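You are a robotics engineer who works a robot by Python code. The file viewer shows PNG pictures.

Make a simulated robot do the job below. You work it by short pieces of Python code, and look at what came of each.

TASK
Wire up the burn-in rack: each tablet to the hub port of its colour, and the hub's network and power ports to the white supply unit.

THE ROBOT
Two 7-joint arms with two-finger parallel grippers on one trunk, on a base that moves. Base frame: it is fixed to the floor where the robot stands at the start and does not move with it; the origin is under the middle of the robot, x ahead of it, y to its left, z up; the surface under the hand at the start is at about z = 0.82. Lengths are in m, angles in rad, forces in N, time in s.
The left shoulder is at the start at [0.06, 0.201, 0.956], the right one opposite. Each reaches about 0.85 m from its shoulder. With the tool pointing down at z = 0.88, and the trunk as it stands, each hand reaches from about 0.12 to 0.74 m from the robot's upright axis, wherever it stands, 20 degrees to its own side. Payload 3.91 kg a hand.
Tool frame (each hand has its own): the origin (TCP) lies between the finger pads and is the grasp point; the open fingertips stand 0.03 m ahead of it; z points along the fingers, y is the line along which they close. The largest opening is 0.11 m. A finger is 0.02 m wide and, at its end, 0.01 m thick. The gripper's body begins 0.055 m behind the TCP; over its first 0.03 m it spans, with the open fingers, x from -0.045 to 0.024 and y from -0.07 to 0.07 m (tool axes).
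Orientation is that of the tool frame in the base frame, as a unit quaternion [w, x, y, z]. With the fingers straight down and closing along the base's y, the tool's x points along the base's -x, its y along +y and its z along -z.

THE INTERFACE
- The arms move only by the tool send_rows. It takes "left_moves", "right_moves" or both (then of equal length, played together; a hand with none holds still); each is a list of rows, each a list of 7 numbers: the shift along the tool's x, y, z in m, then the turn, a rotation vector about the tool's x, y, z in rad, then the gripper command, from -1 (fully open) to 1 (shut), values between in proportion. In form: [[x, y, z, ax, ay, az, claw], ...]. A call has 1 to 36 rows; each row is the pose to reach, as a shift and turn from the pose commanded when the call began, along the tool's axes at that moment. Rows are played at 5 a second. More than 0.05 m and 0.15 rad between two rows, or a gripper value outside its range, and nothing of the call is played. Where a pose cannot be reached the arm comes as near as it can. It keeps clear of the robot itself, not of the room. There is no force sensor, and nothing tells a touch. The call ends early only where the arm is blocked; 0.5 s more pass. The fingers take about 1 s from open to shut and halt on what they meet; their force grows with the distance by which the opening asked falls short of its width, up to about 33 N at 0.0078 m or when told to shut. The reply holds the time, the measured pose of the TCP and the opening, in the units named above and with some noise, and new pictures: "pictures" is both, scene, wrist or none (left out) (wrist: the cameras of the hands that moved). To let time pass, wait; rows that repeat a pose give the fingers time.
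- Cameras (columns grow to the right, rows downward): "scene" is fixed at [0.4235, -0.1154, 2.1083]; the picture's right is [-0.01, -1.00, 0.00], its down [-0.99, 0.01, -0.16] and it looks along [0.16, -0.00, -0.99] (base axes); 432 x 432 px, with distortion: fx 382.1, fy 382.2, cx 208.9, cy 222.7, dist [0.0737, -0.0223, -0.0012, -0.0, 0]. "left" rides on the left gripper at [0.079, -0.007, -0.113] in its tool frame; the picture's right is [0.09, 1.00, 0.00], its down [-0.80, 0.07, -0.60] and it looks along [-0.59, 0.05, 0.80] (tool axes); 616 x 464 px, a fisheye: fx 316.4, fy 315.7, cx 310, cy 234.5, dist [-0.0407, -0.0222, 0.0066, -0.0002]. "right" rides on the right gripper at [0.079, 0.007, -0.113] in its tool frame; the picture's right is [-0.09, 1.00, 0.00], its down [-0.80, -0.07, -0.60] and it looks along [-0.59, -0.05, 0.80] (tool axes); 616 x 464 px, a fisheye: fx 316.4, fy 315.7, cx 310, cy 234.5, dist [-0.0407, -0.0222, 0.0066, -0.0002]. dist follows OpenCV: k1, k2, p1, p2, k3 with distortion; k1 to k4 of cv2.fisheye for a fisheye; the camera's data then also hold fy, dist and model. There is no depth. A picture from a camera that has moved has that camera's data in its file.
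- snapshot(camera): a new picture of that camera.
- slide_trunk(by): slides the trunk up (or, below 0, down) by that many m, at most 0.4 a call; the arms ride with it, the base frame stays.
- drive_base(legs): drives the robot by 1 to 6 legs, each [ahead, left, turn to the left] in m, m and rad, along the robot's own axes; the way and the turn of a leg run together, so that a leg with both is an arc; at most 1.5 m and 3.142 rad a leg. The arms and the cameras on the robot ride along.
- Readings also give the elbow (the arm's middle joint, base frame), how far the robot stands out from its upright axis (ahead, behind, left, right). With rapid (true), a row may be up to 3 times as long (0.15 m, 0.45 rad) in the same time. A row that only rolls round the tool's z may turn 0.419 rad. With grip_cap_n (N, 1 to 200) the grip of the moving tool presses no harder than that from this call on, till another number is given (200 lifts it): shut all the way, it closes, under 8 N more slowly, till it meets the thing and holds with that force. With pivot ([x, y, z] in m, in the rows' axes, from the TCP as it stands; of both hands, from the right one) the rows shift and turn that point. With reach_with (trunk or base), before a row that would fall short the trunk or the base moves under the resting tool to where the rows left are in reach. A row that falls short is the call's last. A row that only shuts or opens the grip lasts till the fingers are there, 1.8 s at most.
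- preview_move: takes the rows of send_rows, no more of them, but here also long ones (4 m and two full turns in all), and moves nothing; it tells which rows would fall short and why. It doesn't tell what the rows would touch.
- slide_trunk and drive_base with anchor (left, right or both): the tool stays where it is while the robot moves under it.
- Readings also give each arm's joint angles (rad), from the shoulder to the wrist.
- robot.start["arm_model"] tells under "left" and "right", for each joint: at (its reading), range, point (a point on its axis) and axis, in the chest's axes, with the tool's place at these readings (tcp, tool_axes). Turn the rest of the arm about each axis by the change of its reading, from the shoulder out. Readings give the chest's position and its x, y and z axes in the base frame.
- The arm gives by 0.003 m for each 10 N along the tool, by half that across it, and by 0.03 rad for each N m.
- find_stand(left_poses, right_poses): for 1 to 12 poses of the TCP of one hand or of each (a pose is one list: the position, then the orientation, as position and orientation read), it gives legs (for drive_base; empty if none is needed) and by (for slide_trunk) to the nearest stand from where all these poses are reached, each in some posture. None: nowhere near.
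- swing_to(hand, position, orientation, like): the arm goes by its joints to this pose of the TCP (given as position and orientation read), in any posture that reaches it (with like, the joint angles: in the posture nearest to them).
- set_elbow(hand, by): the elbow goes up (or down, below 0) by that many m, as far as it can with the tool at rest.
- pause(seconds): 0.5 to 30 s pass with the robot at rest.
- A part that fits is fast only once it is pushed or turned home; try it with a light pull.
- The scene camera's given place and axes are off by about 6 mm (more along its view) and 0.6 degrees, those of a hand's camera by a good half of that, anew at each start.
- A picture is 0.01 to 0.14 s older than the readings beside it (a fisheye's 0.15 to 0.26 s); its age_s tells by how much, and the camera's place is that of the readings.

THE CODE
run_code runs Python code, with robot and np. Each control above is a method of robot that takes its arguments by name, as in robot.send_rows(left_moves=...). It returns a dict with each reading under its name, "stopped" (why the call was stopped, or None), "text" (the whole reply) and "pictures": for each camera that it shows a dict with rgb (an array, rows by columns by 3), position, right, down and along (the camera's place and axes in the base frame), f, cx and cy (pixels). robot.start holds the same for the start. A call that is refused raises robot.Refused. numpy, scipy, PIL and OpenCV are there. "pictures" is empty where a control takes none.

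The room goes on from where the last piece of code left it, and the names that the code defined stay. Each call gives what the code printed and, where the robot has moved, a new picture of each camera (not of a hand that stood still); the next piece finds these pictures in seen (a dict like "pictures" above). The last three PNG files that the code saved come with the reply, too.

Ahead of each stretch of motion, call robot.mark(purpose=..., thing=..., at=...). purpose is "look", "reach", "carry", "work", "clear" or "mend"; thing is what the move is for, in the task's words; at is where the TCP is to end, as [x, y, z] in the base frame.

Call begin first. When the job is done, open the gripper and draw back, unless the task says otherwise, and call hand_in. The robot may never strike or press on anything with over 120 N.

Request:
begin()

```text
The code runs in /workdir/runs/start0.
time_s: 0.0
left_position: [0.3963, 0.2066, 1.1783]
left_orientation: [-0.001, 0.0, 1.0, 0.0]
left_grip_width: 0.1099
left_joint angles: [-0.354, 0.176, 0.065, 1.168, -0.353, 1.925, 0.316]
left_elbow: [0.1156, 0.2964, 1.2774]
right_position: [0.4292, -0.1183, 1.2001]
right_orientation: [-0.001, 0.0, 1.0, -0.001]
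right_grip_width: 0.1102
right_joint angles: [-0.77, 0.424, -0.375, 0.892, -0.185, 1.99, 0.351]
right_elbow: [0.159, -0.2178, 1.2755]
trunk travel left (down, up): [-0.4, 0.19]
robot x, y, heading: [0.0034, -0.0002, -0.003]
stands out: [0.478, 0.287, 0.37, 0.299]
chest position: [0.0015, -0.001, 0.9555]
chest axes: [[1.0, 0.0, -0.0015], [0.0, 1.0, -0.0003], [0.0015, 0.0003, 1.0]]
at 0 s; pictures: scene, right, left
```

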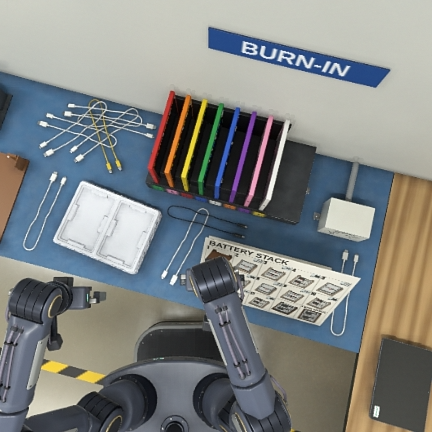

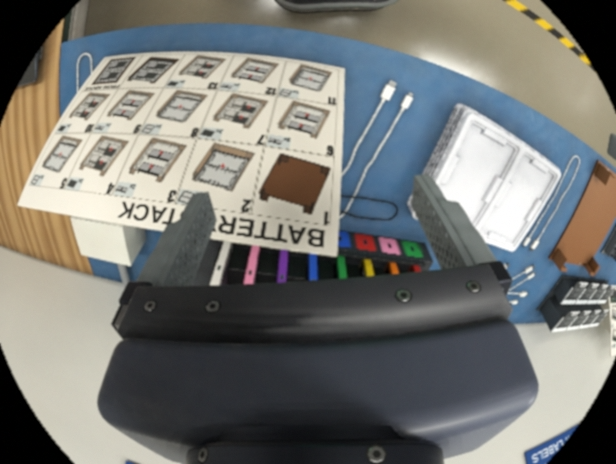

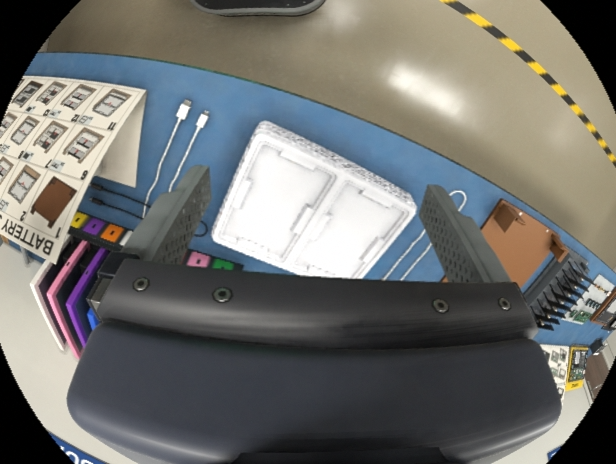

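```python
import cv2, numpy as np, os
from PIL import Image
print(robot.start.keys())
for k,v in robot.start.items():
    if k!='pictures' and k!='text': print(k, v)
for c,p in robot.start['pictures'].items():
    print(c, {k:(v if k!='rgb' else v.shape) for k,v in p.items()})
def up(rgb,name,box=None,s=3):
    im=Image.fromarray(rgb)
    if box: im=im.crop(box)
    im=im.resize((int(im.width*s),int(im.height*s)),Image.BICUBIC); im.save(name)
P=robot.start['pictures']
up(P['scene']['rgb'],'s0.png',s=3)
up(P['scene']['rgb'],'s1.png',(130,80,400,280),5)
up(P['scene']['rgb'],'s2.png',(10,80,230,300),6)
print([m for m in dir(robot) if not m.startswith('_')])
```

```text
dict_keys(['stopped', 'text', 'time_s', 'left_position', 'left_orientation', 'left_grip_width', 'left_joint angles', 'left_elbow', 'right_position', 'right_orientation', 'right_grip_width', 'right_joint angles', 'right_elbow', 'trunk travel left (down, up)', 'robot x, y, heading', 'stands out', 'chest position', 'chest axes', 'pictures', 'arm_model'])
stopped None
time_s 0.0
left_position [0.3963, 0.2066, 1.1783]
left_orientation [-0.001, 0.0, 1.0, 0.0]
left_grip_width 0.1099
left_joint angles [-0.354, 0.176, 0.065, 1.168, -0.353, 1.925, 0.316]
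left_elbow [0.1156, 0.2964, 1.2774]
right_position [0.4292, -0.1183, 1.2001]
right_orientation [-0.001, 0.0, 1.0, -0.001]
right_grip_width 0.1102
right_joint angles [-0.77, 0.424, -0.375, 0.892, -0.185, 1.99, 0.351]
right_elbow [0.159, -0.2178, 1.2755]
trunk travel left (down, up) [-0.4, 0.19]
robot x, y, heading [0.0034, -0.0002, -0.003]
stands out [0.478, 0.287, 0.37, 0.299]
chest position [0.0015, -0.001, 0.9555]
chest axes [[1.0, 0.0, -0.0015], [0.0, 1.0, -0.0003], [0.0015, 0.0003, 1.0]]
arm_model {'left': {'at': [-0.3543, 0.17628, 0.06458, 1.16745, -0.35291, 1.92423, 0.31625], 'range': [[-2.25147, 2.25147], [-1.46608, 2.05949], [-2.56563, 2.56563], [0.03491, 2.6529], [-2.86234, 2.86234], [-2.00713, 2.00713], [-3.00197, 3.00197]], 'point': [[0.0588, 0.146, -0.1508], [0.0586, 0.2011, 0.0004], [0.0751, 0.2295, 0.0963], [0.1136, 0.2958, 0.3201], [0.2026, 0.2667, 0.3549], [0.3916, 0.2048, 0.4287], [0.3918, 0.2048, 0.3587]], 'axis': [[-0.0014, 0.3426, 0.9395], [0.3474, 0.8811, -0.3208], [-0.163, -0.2802, -0.946], [0.4062, 0.8547, -0.3231], [-0.891, 0.2919, -0.3479], [0.311, 0.9504, 0.0009], [-0.0021, -0.0002, 1.0]], 'slides': [False, False, False, False, False, False, False], 'tcp': [0.392, 0.2048, 0.2237], 'tool_axes': [[-1.0, 0.0, -0.0021], [0.0, 1.0, 0.0002], [0.0021, 0.0002, -1.0]]}, 'right': {'at': [-0.76882, 0.42359, -0.3749, 0.89186, -0.18448, 1.98933, 0.34994], 'range': [[-2.25147, 2.25147], [-1.46608, 2.05949], [-2.56563, 2.56563], [0.03491, 2.6529], [-2.86234, 2.86234], [-2.00713, 2.00713], [-3.00197, 3.00197]], 'point': [[0.0588, -0.1465, -0.1509], [0.0586, -0.2017, 0.0003], [0.0884, -0.2062, 0.0971], [0.1579, -0.2167, 0.323], [0.2435, -0.1854, 0.3637], [0.4255, -0.119, 0.4504], [0.4256, -0.119, 0.3804]], 'axis': [[0.0014, 0.3432, -0.9393], [-0.6957, 0.6751, 0.2456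], [0.294, -0.0444, 0.9548], [-0.4073, 0.8979, 0.1672], [0.8575, 0.313, 0.4083], [-0.3427, 0.9394, -0.0003], [0.002, 0.0004, -1.0]], 'slides': [False, False, False, False, False, False, False], 'tcp': [0.4259, -0.119, 0.2454], 'tool_axes': [[-1.0, 0.0002, -0.002], [0.0001, 1.0, 0.0004], [0.002, 0.0004, -1.0]]}}
scene {'position': array([ 0.4235, -0.1154,  2.1083]), 'right': array([-0.0112, -0.9999,  0.    ]), 'down': array([-0.987 ,  0.011 , -0.1605]), 'along': array([ 0.1605, -0.0018, -0.987 ]), 'f': 382.1, 'cx': 208.9, 'cy': 222.7, 'fy': 382.2, 'dist': array([ 0.0737, -0.0223, -0.0012, -0.    ,  0.    ]), 'model': 'radial', 'age_s': 0.062, 'rgb': (432, 432, 3)}
right {'position': array([ 0.348 , -0.1121,  1.3131]), 'right': array([8.88e-02, 9.96e-01, 1.00e-04]), 'down': array([ 0.8027, -0.0716,  0.5921]), 'along': array([ 0.5896, -0.0526, -0.8059]), 'f': 316.4, 'cx': 310.0, 'cy': 234.5, 'fy': 315.7, 'dist': array([-0.0407, -0.0222,  0.0066, -0.0002]), 'model': 'fisheye', 'age_s': 0.199, 'rgb': (464, 616, 3)}
left {'position': array([0.3168, 0.1973, 1.29  ]), 'right': array([-8.820e-02,  9.961e-01, -3.000e-04]), 'down': array([0.8016, 0.0711, 0.5935]), 'along': array([ 0.5912,  0.052 , -0.8048]), 'f': 316.4, 'cx': 310.0, 'cy': 234.5, 'fy': 315.7, 'dist': array([-0.0407, -0.0222,  0.0066, -0.0002]), 'model': 'fisheye', 'age_s': 0.211, 'rgb': (464, 616, 3)}
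['Refused', 'start']
at 0 s; pictures: s0.png, s1.png, s2.png
```

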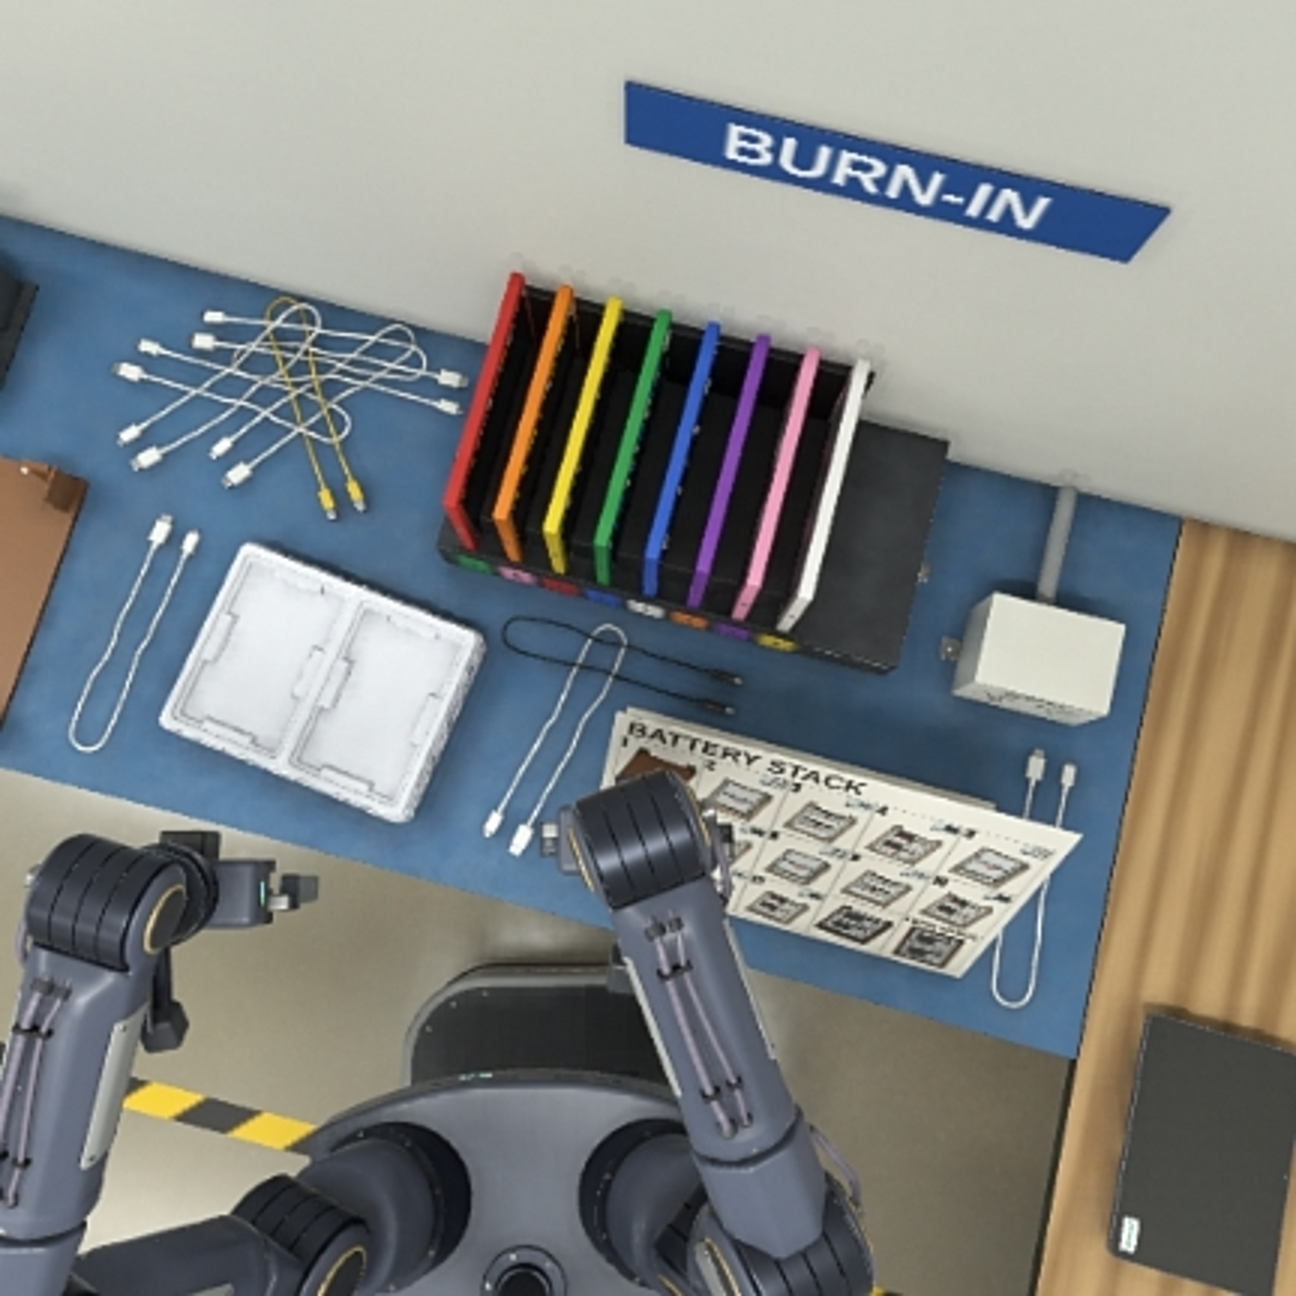

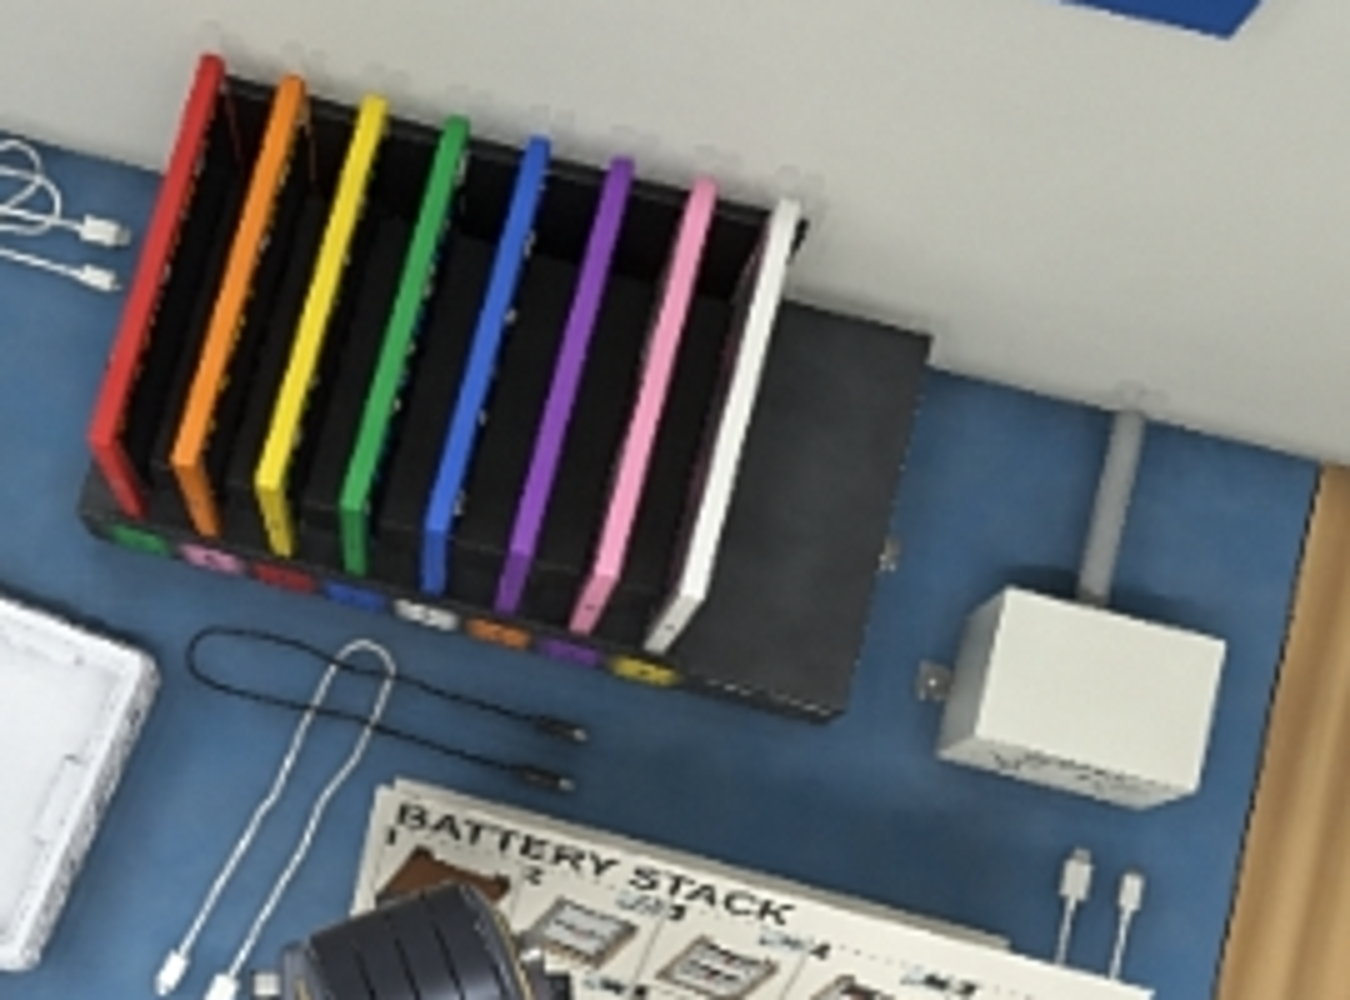

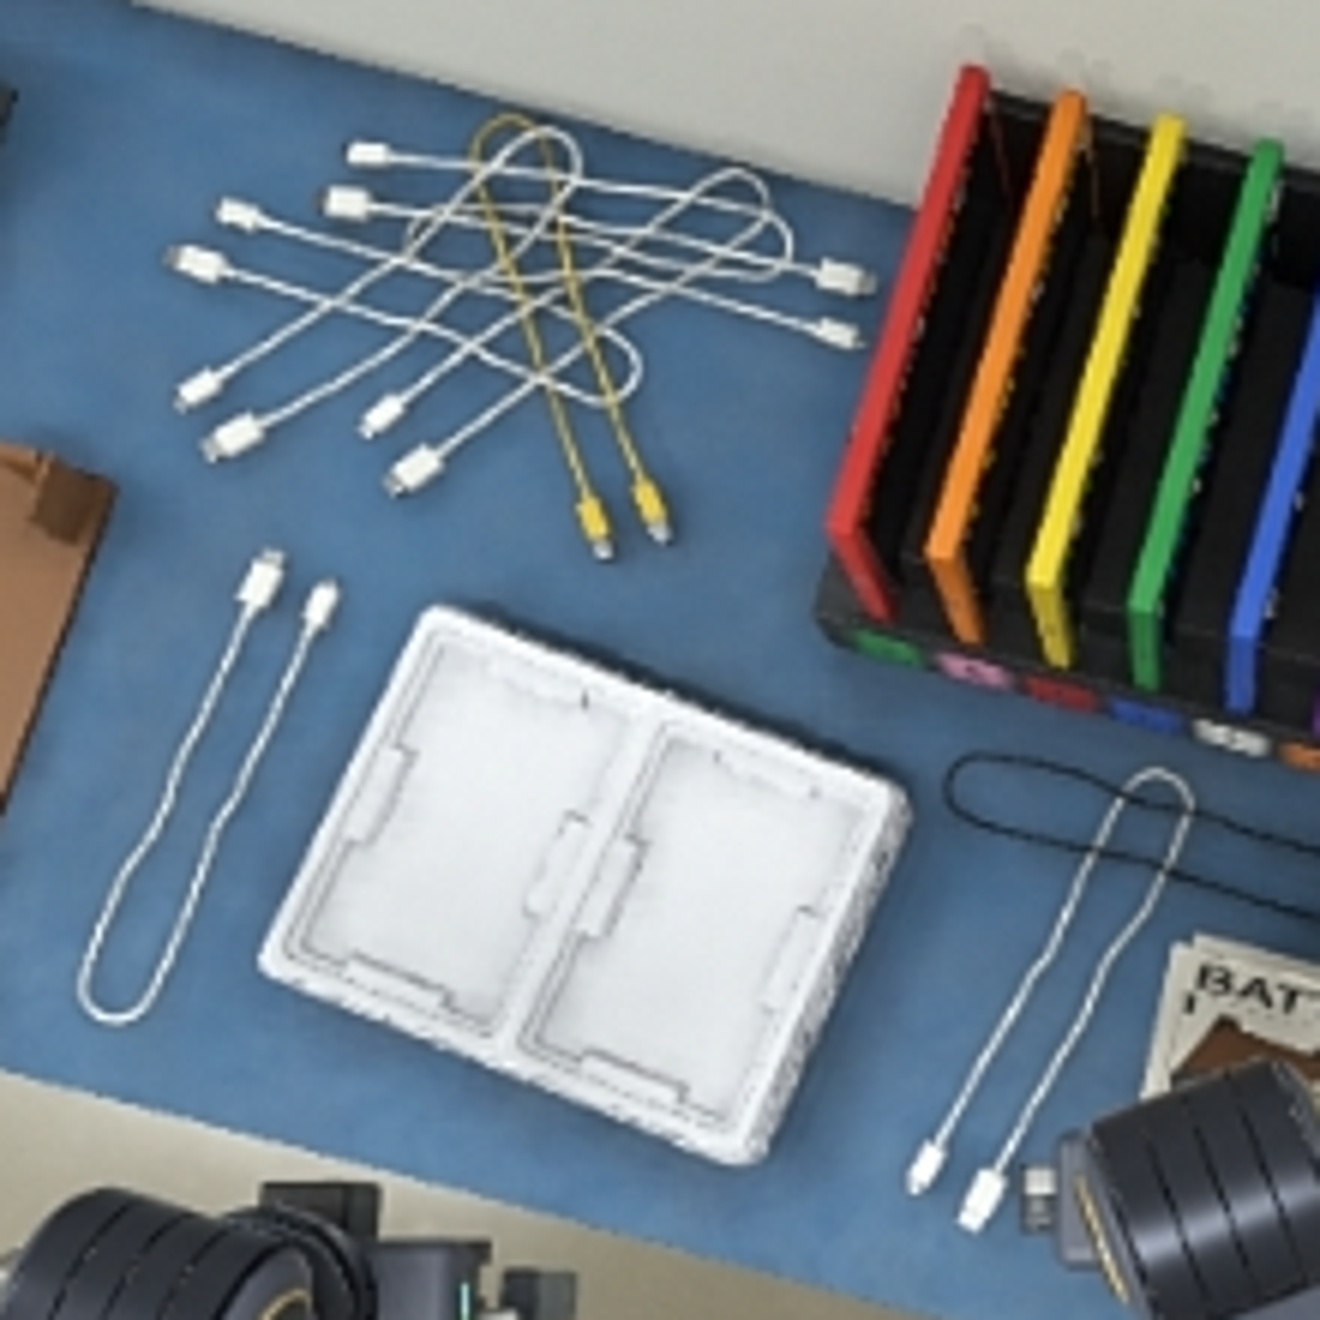

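```python
lib = r'''
import cv2, numpy as np, os, pickle
from PIL import Image, ImageDraw
from scipy.spatial.transform import Rotation as Rot
np.set_printoptions(precision=4, suppress=True, linewidth=160)
def up(rgb,name,box=None,s=3,grid=0,gamma=1.0):
    a=rgb
    if gamma!=1.0: a=(255*(rgb/255.)**gamma).astype(np.uint8)
    im=Image.fromarray(a)
    if box is None: box=(0,0,im.width,im.height)
    im=im.crop(box)
    im=im.resize((int(im.width*s),int(im.height*s)),Image.BICUBIC)
    if grid:
        d=ImageDraw.Draw(im)
        for u in range((box[0]//grid+1)*grid,box[2],grid):
            x=(u+.5-box[0])*s; d.line([x,0,x,8],fill=(255,0,0)); d.text((x+2,8),str(u),fill=(255,0,0))
        for v in range((box[1]//grid+1)*grid,box[3],grid):
            y=(v+.5-box[1])*s; d.line([0,y,8,y],fill=(255,0,0)); d.text((10,y-5),str(v),fill=(255,0,0))
    if name: im.save(name)
    return im
def camR(p): return np.array([p['right'],p['down'],p['along']],float).T
def Kof(p): return np.array([[p['f'],0,p['cx']],[0,p['fy'],p['cy']],[0,0,1.]])
def proj(p,X):
    X=np.atleast_2d(np.array(X,float))
    c=(X-p['position'])@camR(p)
    if p['model']=='fisheye':
        r=np.hypot(c[:,0],c[:,1])+1e-12; th=np.arctan2(r,c[:,2]); k=p['dist']
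        td=th*(1+k[0]*th**2+k[1]*th**4+k[2]*th**6+k[3]*th**8)
        return np.stack([p['f']*td*c[:,0]/r+p['cx'],p['fy']*td*c[:,1]/r+p['cy']],1)
    uv,_=cv2.projectPoints(c.reshape(-1,1,3),np.zeros(3),np.zeros(3),Kof(p),np.array(p['dist'],float))
    return uv.reshape(-1,2)
def rays(p,uv):
    uv=np.atleast_2d(np.array(uv,float))
    if p['model']=='fisheye':
        x=(uv[:,0]-p['cx'])/p['f']; y=(uv[:,1]-p['cy'])/p['fy']; td=np.hypot(x,y)+1e-12; th=td.copy(); k=p['dist']
        for i in range(12):
            f=th*(1+k[0]*th**2+k[1]*th**4+k[2]*th**6+k[3]*th**8)-td
            df=1+3*k[0]*th**2+5*k[1]*th**4+7*k[2]*th**6+9*k[3]*th**8
            th=th-f/df
        d=np.stack([np.sin(th)*x/td,np.sin(th)*y/td,np.cos(th)],1)
    else:
        n=cv2.undistortPoints(uv.reshape(-1,1,2),Kof(p),np.array(p['dist'],float)).reshape(-1,2)
        d=np.c_[n,np.ones(len(n))]
    d=d@camR(p).T
    return d/np.linalg.norm(d,axis=1,keepdims=True)
def onz(p,uv,z):
    d=rays(p,uv); t=(z-p['position'][2])/d[:,2]
    return p['position']+d*t[:,None]
def onplane(p,uv,p0,n):
    d=rays(p,uv); t=((np.array(p0)-p['position'])@np.array(n))/(d@np.array(n))
    return p['position']+d*t[:,None]
def tri(obs):
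    A=np.zeros((3,3)); b=np.zeros(3)
    for p,uv in obs:
        d=rays(p,uv)[0]; M=np.eye(3)-np.outer(d,d); A+=M; b+=M@p['position']
    X=np.linalg.solve(A,b)
    return X,[np.round(proj(p,X)[0]-np.array(uv),1) for p,uv in obs]
def ortho(p,o,ex,ey,w,h,res=0.0005):
    xs=np.arange(0,w,res); ys=np.arange(0,h,res)
    G=np.array(o)[None,None]+xs[None,:,None]*np.array(ex)+ys[:,None,None]*np.array(ey)
    uv=proj(p,G.reshape(-1,3)).reshape(len(ys),len(xs),2).astype(np.float32)
    return cv2.remap(p['rgb'],uv[...,0],uv[...,1],cv2.INTER_CUBIC)
def q2R(q): return Rot.from_quat([q[1],q[2],q[3],q[0]]).as_matrix()
def R2q(R):
    q=Rot.from_matrix(R).as_quat(); return [q[3],q[0],q[1],q[2]]
'''
open('lib.py','w').write(lib); exec(lib)
P0=robot.start['pictures']
up(P0['right']['rgb'],'r.png',s=2.4,grid=20)
up(P0['left']['rgb'],'l.png',s=2.4,grid=20)
up(P0['scene']['rgb'],'s.png',(130,150,400,350),5,grid=10,gamma=0.7)
```

```text
at 0 s; pictures: r.png, l.png, s.png
```

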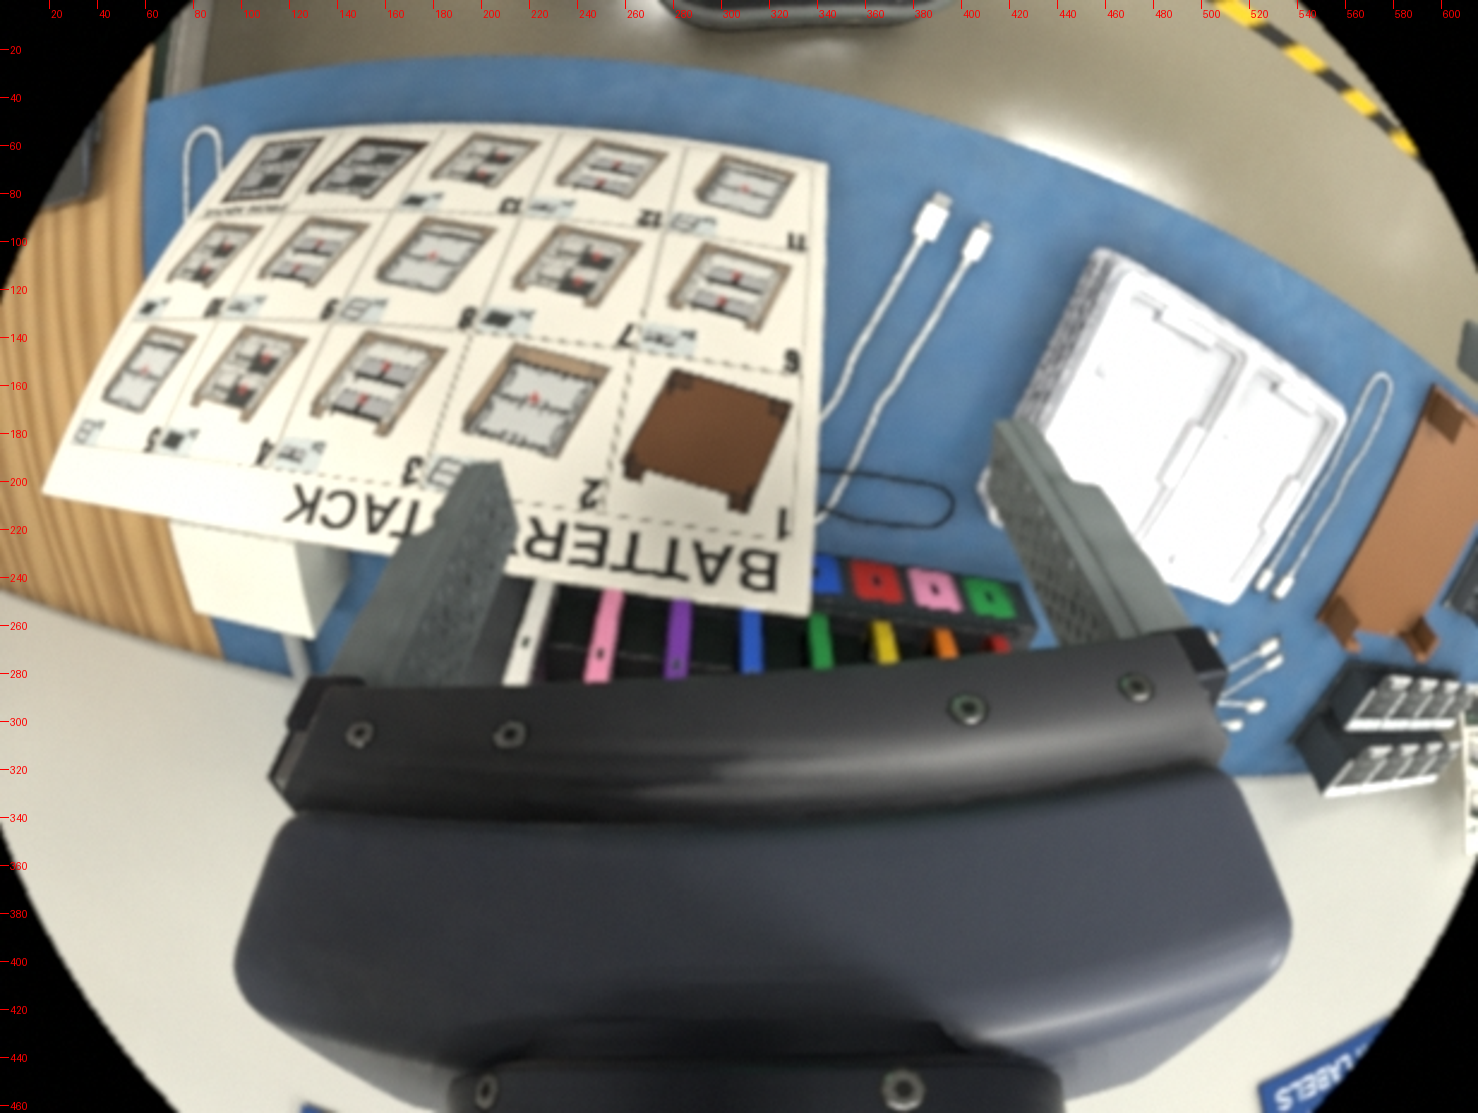

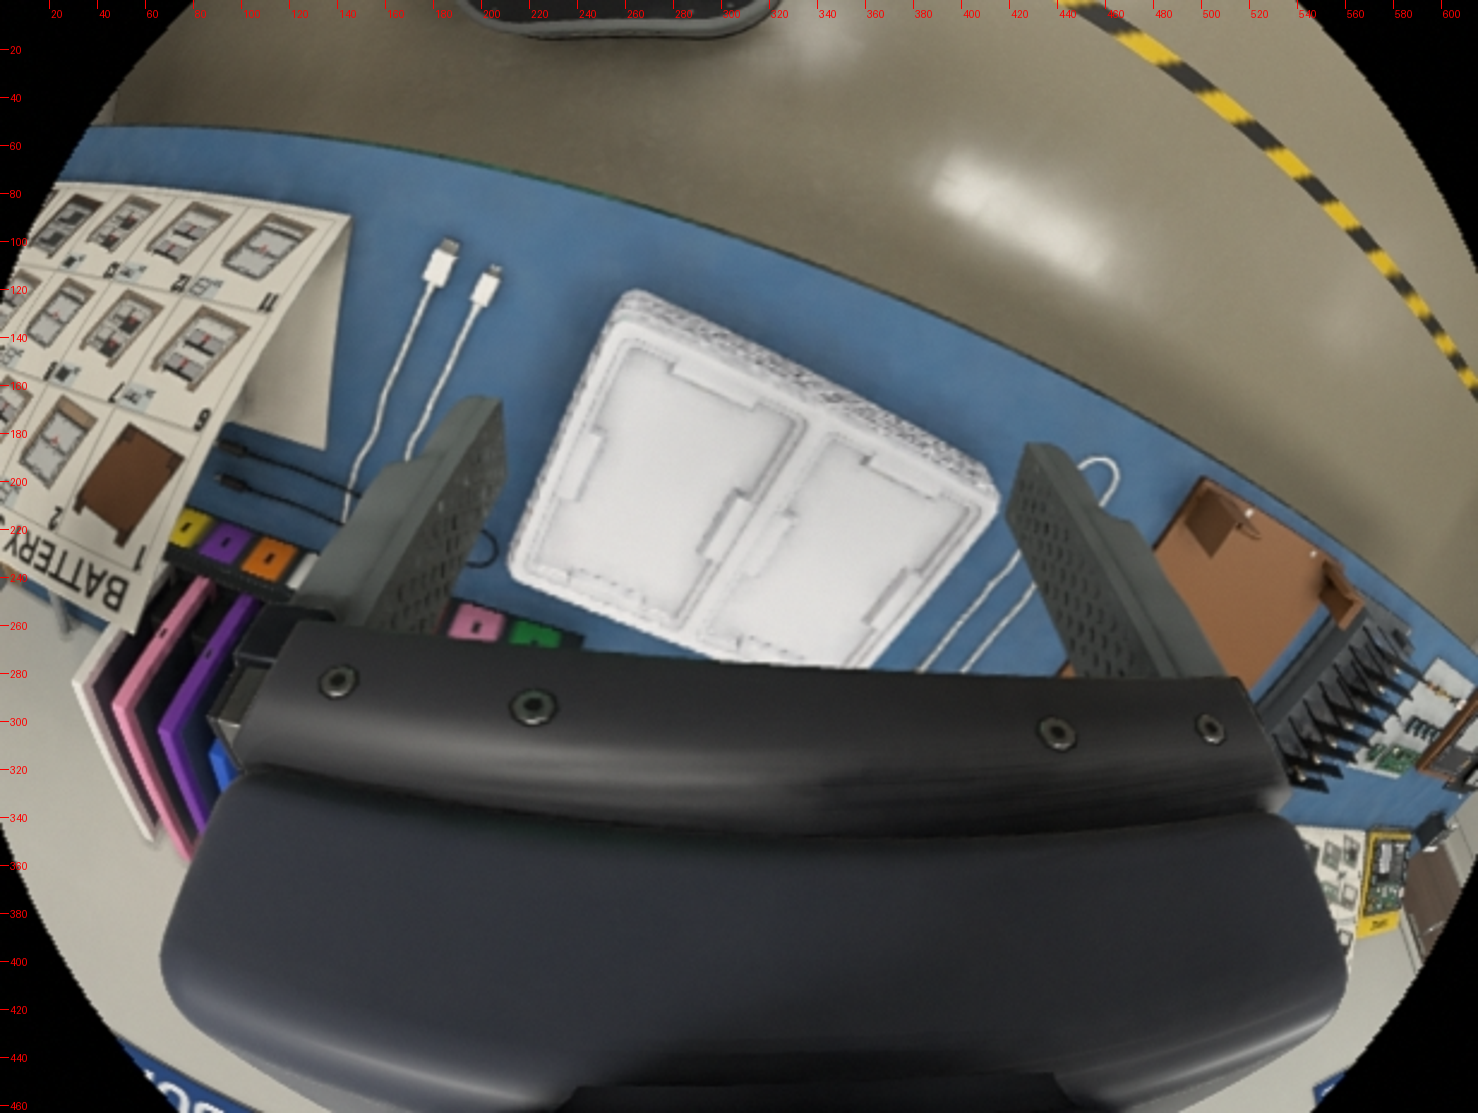

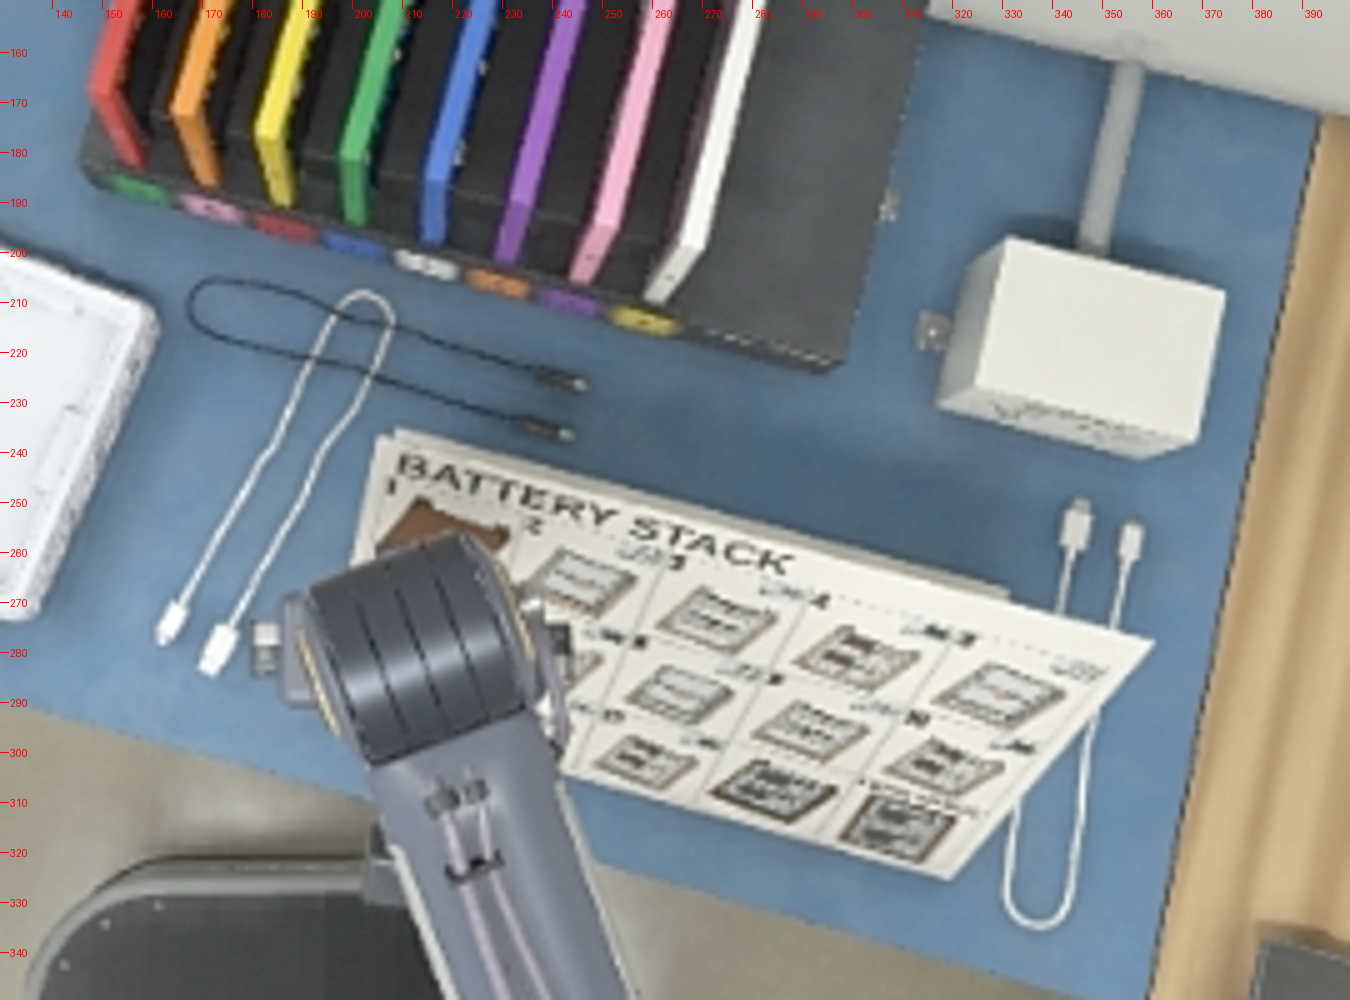

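```python
S,Rr,L=P0['scene'],P0['right'],P0['left']
pts={'signTL':[(S,(205.3,236.6)),(Rr,(336.5,255.5)),(L,(55,263))],
'signTR':[(S,(360,278)),(Rr,(18,204))],
'signBL':[(Rr,(344,67)),(L,(145,88))],
'signBR':[(S,(319.5,325)),(Rr,(104,56))],
'footL':[(S,(209,235.3)),(L,(135.5,186))],
'A7':[(S,(173,279)),(Rr,(387,91)),(L,(183,110))],
'C7':[(S,(164,274)),(Rr,(406.5,101)),(L,(201.5,119.5))],
'green':[(S,(157,187.5)),(Rr,(412,248)),(L,(222.5,264))],
'pink':[(S,(172,191)),(Rr,(389,245)),(L,(198,260))],
'yellow':[(S,(258.3,213.6)),(L,(77,219))],
'twhite':[(S,(263.7,205)),(Rr,(218.5,266.5))],
'tpink':[(S,(247.5,201.5)),(Rr,(250,271.5)),(L,(67.5,263.5))],
'tpurple':[(Rr,(281.5,276)),(L,(86.5,273))],
'whitetopfront':[(S,(268,199)),(L,(32,283))],
'supTLback':[(S,(331.3,197)),(Rr,(130.5,264.5))],
'supTRback':[(S,(374.3,208)),(Rr,(81,253))],
}
for k,o in pts.items():
    X,e=tri(o); print(k,X,e)
for uv in [(0,257),(200,310),(358,352),(394,173),(0,72),(315,152),(145,183),(298.5,222),(317,231),(326,224),(369,237)]:
    print(uv,onz(S,uv,0.82))
```

```text
signTL [ 0.5496 -0.1066  1.0771] [array([-0.2,  1.3]), array([-2.6,  1.1]), array([1.7, 1.7])]
signTR [ 0.4375 -0.5161  1.0743] [array([0.2, 0.4]), array([0.4, 0.6])]
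signBL [ 0.3958 -0.0649  0.8175] [array([-0.4, -1.9]), array([0.1, 1.7])]
signBR [ 0.2894 -0.4732  0.8175] [array([0., 1.]), array([0.3, 1.5])]
footL [ 0.5899 -0.1189  0.8024] [array([0.4, 0.6]), array([0.6, 0.9])]
A7 [0.4414 0.0033 0.8106] [array([0.4, 1. ]), array([-0.1, -0.3]), array([0.8, 2.1])]
C7 [0.4586 0.0352 0.8104] [array([-0. ,  0.9]), array([-0.9, -0.3]), array([0.6, 2. ])]
green [0.7542 0.0591 0.8259] [array([0.2, 0.7]), array([-1.3, -1.2]), array([1.2, 2.5])]
pink [0.7406 0.0081 0.8309] [array([-0.2,  0.6]), array([-1.2,  0.1]), array([0.8, 0.9])]
yellow [ 0.6571 -0.2869  0.8349] [array([0.5, 0.8]), array([0.7, 1.1])]
twhite [ 0.6655 -0.2878  0.9484] [array([0.1, 0. ]), array([ 0.1, -0. ])]
tpink [ 0.674  -0.2372  0.9554] [array([0. , 0.6]), array([-0.9,  0.4]), array([0.8, 0.5])]
tpurple [ 0.6838 -0.1864  0.9593] [array([0.1, 0.5]), array([-0. , -0.5])]
whitetopfront [ 0.6633 -0.2887  1.0346] [array([0.4, 0.6]), array([0.6, 0.8])]
supTLback [ 0.7003 -0.5151  0.8922] [array([0.2, 0.2]), array([0.3, 0.1])]
supTRback [ 0.6607 -0.6476  0.8953] [array([0.4, 0.4]), array([0.5, 0.4])]
(0, 257) [[0.5255 0.5734 0.82  ]]
(200, 310) [[ 0.3429 -0.0853  0.82  ]]
(358, 352) [[ 0.2099 -0.5883  0.82  ]]
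(394, 173) [[ 0.7982 -0.7546  0.82  ]]
(0, 72) [[1.1812 0.6161 0.82  ]]
(315, 152) [[ 0.8787 -0.491   0.82  ]]
(145, 183) [[0.7747 0.102  0.82  ]]
(298.5, 222) [[ 0.6319 -0.4227  0.82  ]]
(317, 231) [[ 0.6003 -0.4833  0.82  ]]
(326, 224) [[ 0.6239 -0.5148  0.82  ]]
(369, 237) [[ 0.5781 -0.6543  0.82  ]]
at 0 s; pictures: none, as the robot has not moved
```

```python
yaw=np.radians(-15.6)
U=np.array([np.cos(yaw),np.sin(yaw),0]); V=np.array([-np.sin(yaw),np.cos(yaw),0]); Z=np.array([0,0,1.])
TB=np.array([U,V,Z]).T
def T2B(p): return np.array(p,float)@TB.T
def B2T(p): return np.array(p,float)@TB
rs=[robot.snapshot(camera='scene') for i in range(8)]
print(rs[0].keys()); print(rs[0]['text'])
ims=[r['pictures']['scene']['rgb'].astype(float) for r in rs]
print(np.std(ims,0).mean())
for r in rs: print(r.get('time_s'), r.get('left_position'), r.get('left_orientation'))
S=dict(rs[0]['pictures']['scene']); S['rgb']=np.mean(ims,0).astype(np.uint8)
def tmap(p,name,u0=1.05,u1=0.25,v0=0.9,v1=-0.75,z=0.815,res=0.001,grid=0.05):
    im=Image.fromarray(ortho(p,T2B([u0,v0,z]),-V,-U,v0-v1,u0-u1,res)); d=ImageDraw.Draw(im)
    for v in np.arange(np.ceil(v1/grid)*grid,v0,grid):
        x=(v0-v)/res; d.line([x,0,x,8],fill=(255,0,0)); d.text((x+2,8),'%.2f'%v,fill=(255,0,0))
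    for u in np.arange(np.ceil(u1/grid)*grid,u0,grid):
        y=(u0-u)/res; d.line([0,y,8,y],fill=(255,0,0)); d.text((10,y-5),'%.2f'%u,fill=(255,0,0))
    if name: im.save(name)
    return im
tmap(S,'map.png')
for k,o in pts.items(): print(k,B2T(tri(o)[0]))
```

```text
dict_keys(['stopped', 'text', 'taken', 'pictures'])
taken
0.6897824377266306
None None None
None None None
None None None
None None None
None None None
None None None
None None None
None None None
signTL [0.558  0.0452 1.0771]
signTR [ 0.5602 -0.3794  1.0743]
signBL [0.3986 0.0439 0.8175]
signBR [ 0.406  -0.3779  0.8175]
footL [0.6002 0.0441 0.8024]
A7 [0.4242 0.1219 0.8106]
C7 [0.4322 0.1572 0.8104]
green [0.7105 0.2597 0.8259]
pink [0.7112 0.2069 0.8309]
yellow [ 0.71   -0.0996  0.8349]
twhite [ 0.7184 -0.0983  0.9484]
tpink [ 0.713  -0.0472  0.9554]
tpurple [0.7088 0.0044 0.9593]
whitetopfront [ 0.7165 -0.0997  1.0346]
supTLback [ 0.813  -0.3078  0.8922]
supTRback [ 0.8105 -0.446   0.8953]
at 0 s; pictures: map.png
```

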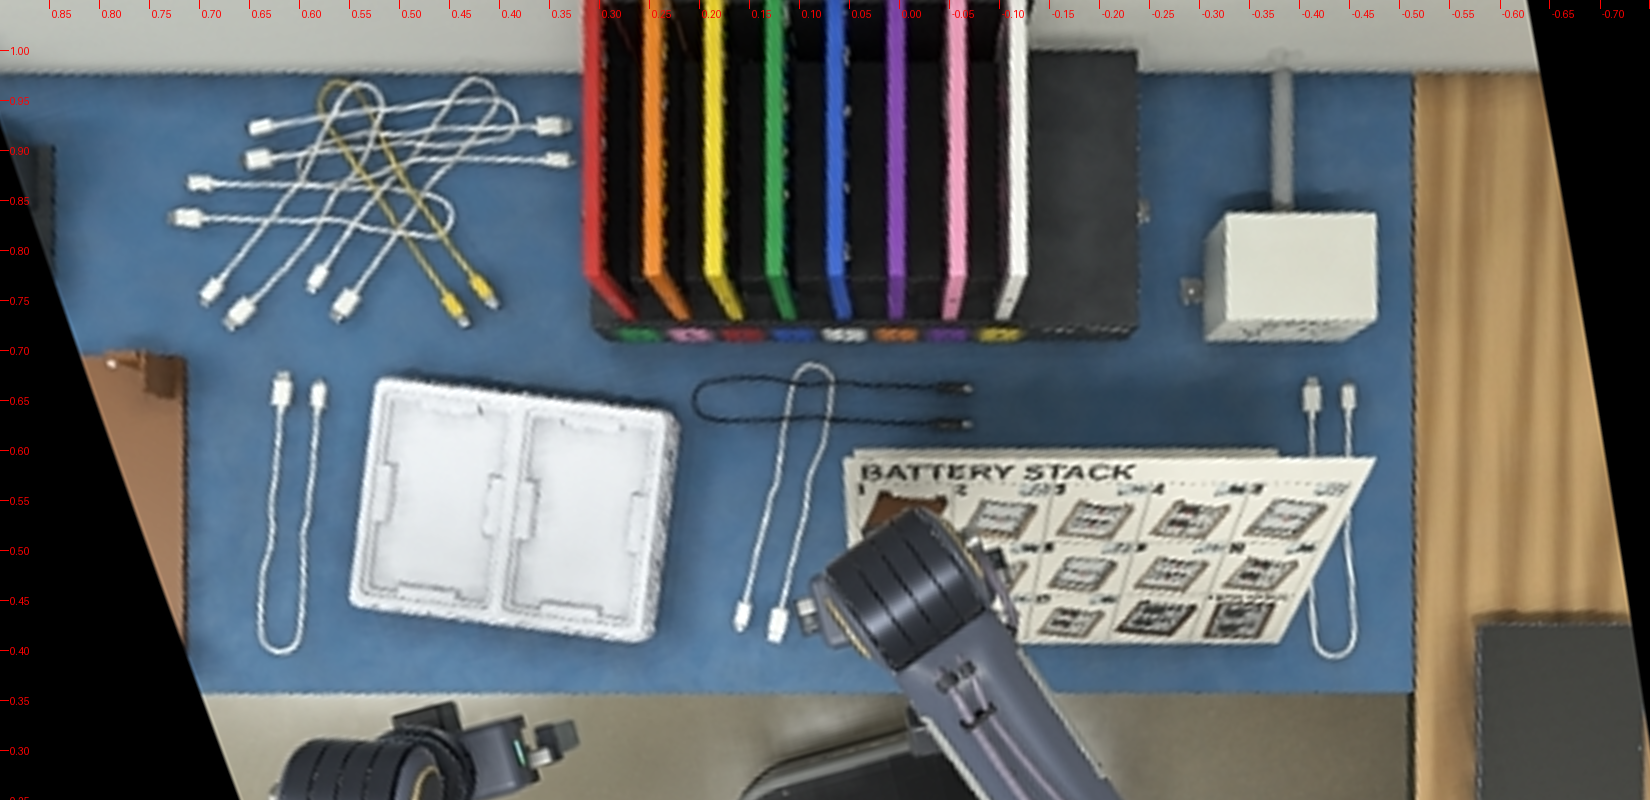

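```python
lib2 = r'''
from scipy.optimize import least_squares
from scipy.interpolate import CubicSpline, PchipInterpolator
from scipy.spatial.transform import Slerp
yaw=np.radians(-15.6)
U=np.array([np.cos(yaw),np.sin(yaw),0]); V=np.array([-np.sin(yaw),np.cos(yaw),0]); Z=np.array([0,0,1.])
TB=np.array([U,V,Z]).T
def T2B(p): return np.array(p,float)@TB.T
def B2T(p): return np.array(p,float)@TB
def unit(a): a=np.array(a,float); return a/np.linalg.norm(a)
def rv(a): return Rot.from_rotvec(np.array(a,float)).as_matrix()
def lg(R): return Rot.from_matrix(R).as_rotvec()
def Rx(d): return rv([np.radians(d),0,0])
def Ry(d): return rv([0,np.radians(d),0])
def Rz(d): return rv([0,0,np.radians(d)])
DOWN=np.diag([-1.,1,-1])
def toolR(yawd=0,tilt=0,roll=0):
    # table-frame tool orientation: heading yawd (camera behind), fingers tilted ahead by tilt, rolled about heading
    return Rz(yawd)@Rx(roll)@Ry(-tilt)@DOWN
AM=robot.start['arm_model']
def fk(h,q):
    m=AM[h]; R=np.eye(3); t=np.zeros(3); P=[]; A=[]
    for i in range(7):
        a=np.array(m['axis'][i]); p=np.array(m['point'][i])
        P.append(R@p+t); A.append(R@a)
        Ri=rv(a/np.linalg.norm(a)*(q[i]-m['at'][i]))
        t=R@(p-Ri@p)+t; R=R@Ri
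    return R@np.array(m['tcp'])+t, R@np.array(m['tool_axes']).T, np.array(P), np.array(A)
def ik(h,p,R,q0,it=150,wq=None):
    # p,R in chest frame
    q=np.array(q0,float); lo,hi=np.array(AM[h]['range']).T; lo=lo+.03; hi=hi-.03
    for k in range(it):
        pp,RR,P,A=fk(h,q)
        e=np.r_[p-pp,0.3*lg(R@RR.T)]
        if np.linalg.norm(e)<2e-4: break
        J=np.r_[np.cross(A,pp-P).T,0.3*A.T]
        w=np.ones(7)
        for rep in range(2):
            Jw=J*w; dq=w*(Jw.T@np.linalg.solve(Jw@Jw.T+1e-3*np.eye(6),e))
            w=np.where(((q<=lo+1e-6)&(dq<0))|((q>=hi-1e-6)&(dq>0)),0,w)
        n=np.abs(dq).max()
        if n>.3: dq*=.3/n
        q=np.clip(q+dq,lo,hi)
    return q,np.linalg.norm(e)
def chest_of(stand):
    u,v,hd,z=stand
    return np.array([u,v,z]),Rz(hd)
def iks(h,pT,RT,stand,n=25,seed=0):
    c,C=chest_of(stand); p=C.T@(np.array(pT)-c); R=C.T@RT
    rng=np.random.default_rng(seed); lo,hi=np.array(AM[h]['range']).T; out=[]
    for k in range(n):
        q0=np.array(AM[h]['at']) if k==0 else np.clip(np.array(AM[h]['at'])+rng.normal(size=7)*np.array([.7,.6,.8,.5,1.2,.8,1.5]),lo,hi)
        q,e=ik(h,p,R,q0,60)
        if e<1e-3:
            P=fk(h,q)[2]; out.append((np.minimum(q-lo,hi-q).min(),q,C@P[3]+c))
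    out.sort(key=lambda a:-a[0]); return out
class St: pass
if 'G' not in globals():
    G=St(); G.r=robot.start; G.grip={'left':-1.,'right':-1.}; G.log=[]; G.pics=[]; G.cmd={}
def upd(r):
    if 'left_position' in r: G.r=r
    G.log.append({k:v for k,v in r.items() if k!='pictures'})
    if r.get('stopped'): print('STOPPED:',r['stopped'])
    return r
def meas(h): return B2T(G.r[h+'_position']), TB.T@q2R(G.r[h+'_orientation'])
def cmd(h):
    if h not in G.cmd: G.cmd[h]=meas(h)
    return G.cmd[h]
def stand():
    x,y,hd=G.r['robot x, y, heading']; c=B2T(G.r['chest position'])
    return np.array([c[0],c[1],np.degrees(hd-yaw),c[2]])
def w2g(w): return float(np.clip(1-2*w/0.11,-1,1))
def path(h,wps,speed=0.2,wspeed=0.6,n=None,start=None):
    # wps: list of (p,R,grip or None) in the table frame; smooth curve through them
    p0,R0=start if start is not None else cmd(h)
    Ps=[p0]; Rs=[R0]; gs=[G.grip[h]]
    for w in wps:
        Ps.append(np.array(w[0],float) if w[0] is not None else Ps[-1]); Rs.append(w[1] if w[1] is not None else Rs[-1]); gs.append(gs[-1] if len(w)<3 or w[2] is None else w[2])
    d=[max(np.linalg.norm(Ps[i+1]-Ps[i])/speed,np.linalg.norm(lg(Rs[i].T@Rs[i+1]))/wspeed,1e-3) for i in range(len(wps))]
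    s=np.r_[0,np.cumsum(d)]; T=s[-1]
    fp=PchipInterpolator(s,np.array(Ps)) if len(wps)>1 else (lambda x: Ps[0]+np.outer(x/T,Ps[1]-Ps[0]))
    sl=Slerp(s,Rot.from_matrix(np.array(Rs)))
    N=n or max(1,int(np.ceil(T*5+(1.5 if T>.5 else 0))))
    while True:
        w=np.ones(N)
        if N>=4: w[0]=w[-1]=.45
        if N>=7: w[0]=w[-1]=.3; w[1]=w[-2]=.75
        x=np.minimum(np.cumsum(w)/w.sum()*T,T)
        pp=fp(x); RR=sl(x).as_matrix(); gg=np.interp(x,s,gs)
        dp=np.linalg.norm(np.diff(np.r_[[p0],pp],axis=0),axis=1).max()
        Ra=[R0]+list(RR); da=max(np.linalg.norm(lg(Ra[i].T@Ra[i+1])) for i in range(N))
        if dp<=.049 and da<=.14: break
        N+=1
    return list(zip(pp,RR,gg))
def torows(h,seq,base=None):
    p0,R0=base if base is not None else cmd(h)
    return [[float(a) for a in np.r_[R0.T@(p-p0),lg(R0.T@R),np.clip(g,-1,1)]] for p,R,g in seq]
def play(seqs,**kw):
    N=max(len(s) for s in seqs.values())
    seqs={h:list(s)+[s[-1]]*(N-len(s)) for h,s in seqs.items()}
    i=0
    while i<N:
        j=min(N,i+36)
        while j>i+1 and any(np.linalg.norm(lg(cmd(h)[1].T@s[k][1]))>2.6 for h,s in seqs.items() for k in range(i,j)): j-=1
        r=upd(robot.send_rows(**{h+'_moves':torows(h,s[i:j]) for h,s in seqs.items()},**kw))
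        for h,s in seqs.items():
            G.cmd[h]=(s[j-1][0],s[j-1][1]); G.grip[h]=float(s[j-1][2])
        if r.get('stopped'):
            print(r['text'][:600])
            for h in seqs: G.cmd[h]=meas(h)
            return r
        i=j
    return r
def plan(left=None,right=None,**kw):
    W={h:w for h,w in (('left',left),('right',right)) if w}
    S={h:path(h,w,**kw) for h,w in W.items()}
    N=max(len(s) for s in S.values())
    kw=dict(kw); kw['n']=N
    return {h:path(h,w,**kw) for h,w in W.items()}
def go(left=None,right=None,cap=None,**kw):
    r=play(plan(left,right,**kw),**({'grip_cap_n':cap} if cap else {}))
    for h,w in (('left',left),('right',right)):
        if w: show(h)
    return r
def prev(left=None,right=None,**kw):
    S=plan(left,right,**kw); N=max(len(s) for s in S.values())
    idx=np.unique(np.linspace(0,N-1,min(N,36)).round().astype(int))
    r=robot.preview_move(**{h+'_moves':torows(h,[s[min(i,len(s)-1)] for i in idx]) for h,s in S.items()})
    print('preview',N,'rows:',r['text'][:700]); return r
def grip(h,g,cap=None,n=1):
    p,R=cmd(h); r=play({h:[(p,R,g)]*n},**({'grip_cap_n':cap} if cap else {})); show(h); return r
def show(h):
    p,R=meas(h); pc,Rc=cmd(h)
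    print(h,'t=%.1f'%G.r['time_s'],'p',p,'err mm',np.round((p-pc)*1e3,1),'deg',np.round(np.degrees(lg(R@Rc.T)),2),'w %.4f'%G.r[h+'_grip_width'],'elb',np.round(B2T(G.r[h+'_elbow']),2),'q',np.round(G.r[h+'_joint angles'],2))
def mark(purpose,thing,pT): robot.mark(purpose=purpose,thing=thing,at=[float(a) for a in T2B(pT)])
def toT(p):
    p=dict(p)
    for k in ('position','right','down','along'): p[k]=B2T(p[k])
    return p
def snap(c,n=3):
    rs=[robot.snapshot(camera=c)['pictures'][c] for i in range(n)]
    p=dict(rs[-1]); p['rgb']=np.mean([r['rgb'] for r in rs],0).round().astype(np.uint8)
    for k in ('position','right','down','along'): p[k]=np.mean([r[k] for r in rs],0)
    p=toT(p); p['cam']=c; p['id']=len(G.pics); p['t']=G.r['time_s']
    if c!='scene': p['tool']=meas(c); p['cmd']=cmd(c); p['q']=np.array(G.r[c+'_joint angles']); p['w']=G.r[c+'_grip_width']
    G.pics.append(p); pickle.dump(p,open('pic%03d.pk'%p['id'],'wb')); return p
def drive(u,v,hd,**kw):
    s=stand(); x,y,h0=G.r['robot x, y, heading']; b=B2T([x,y,0]); d=Rz(-s[2])@np.array([u-b[0],v-b[1],0]); a=np.radians(hd-s[2])
    if abs(a)>1e-3:
        M=np.array([[np.sin(a),-(1-np.cos(a))],[1-np.cos(a),np.sin(a)]])/a; d=np.linalg.solve(M,d[:2])
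    r=upd(robot.drive_base(legs=[[float(d[0]),float(d[1]),float(a)]],**kw)); G.cmd={}; print('stand',stand()); return r
def trunk(by,**kw):
    r=upd(robot.slide_trunk(by=float(by),**kw)); G.cmd={}; print('stand',stand()); return r
def tmap(p,name,u0=1.05,u1=0.25,v0=0.9,v1=-0.75,z=0.815,res=0.001,grid=0.05):
    im=Image.fromarray(ortho(p,[u0,v0,z],[0,-1,0],[-1,0,0],v0-v1,u0-u1,res)); d=ImageDraw.Draw(im)
    for v in np.arange(np.ceil(v1/grid)*grid,v0,grid):
        x=(v0-v)/res; d.line([x,0,x,8],fill=(255,0,0)); d.text((x+2,8),'%.3g'%round(v,4),fill=(255,0,0))
    for u in np.arange(np.ceil(u1/grid)*grid,u0,grid):
        y=(u0-u)/res; d.line([0,y,8,y],fill=(255,0,0)); d.text((10,y-5),'%.3g'%round(u,4),fill=(255,0,0))
    if name: im.save(name)
    return im
'''
open('lib2.py','w').write(lib2); exec(lib2)
S0,R0p,L0=toT(S),toT(Rr),toT(L)
G.pics+= [S0,R0p,L0]
print(stand()); show('left'); show('right')
for h in ('left','right'):
    p,R,P,A=fk(h,G.r[h+'_joint angles']); print(p+np.array(G.r['chest position']),R)
tmap(R0p,'m.png',u0=1.1,u1=-0.2,v0=0.2,v1=-1.4,z=0.8,res=0.0015,grid=0.1)
tmap(S0,'m2.png',u0=1.1,u1=-0.2,v0=0.6,v1=-1.0,z=0.815,res=0.0015,grid=0.1)
tmap(L0,'m3.png',u0=1.1,u1=-0.2,v0=1.5,v1=-0.1,z=0.815,res=0.0015,grid=0.1)
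```

```text
[ 0.0017 -0.0006 15.4281  0.9555]
left t=0.0 p [0.3261 0.3056 1.1783] err mm [0. 0. 0.] deg [0. 0. 0.] w 0.1099 elb [0.03 0.32 1.28] q [-0.35  0.18  0.06  1.17 -0.35  1.92  0.32]
right t=0.0 p [0.4452 0.0015 1.2001] err mm [0. 0. 0.] deg [0. 0. 0.] w 0.1102 elb [ 0.21 -0.17  1.28] q [-0.77  0.42 -0.38  0.89 -0.18  1.99  0.35]
[0.3932 0.2039 1.1791] [[-1.      0.0004  0.0012]
 [ 0.0004  1.      0.0006]
 [-0.0012  0.0006 -1.    ]]
[ 0.4272 -0.1197  1.2009] [[-1.      0.0002  0.0015]
 [ 0.0003  1.     -0.0006]
 [-0.0015 -0.0006 -1.    ]]
at 0 s; pictures: m.png, m2.png, m3.png
```

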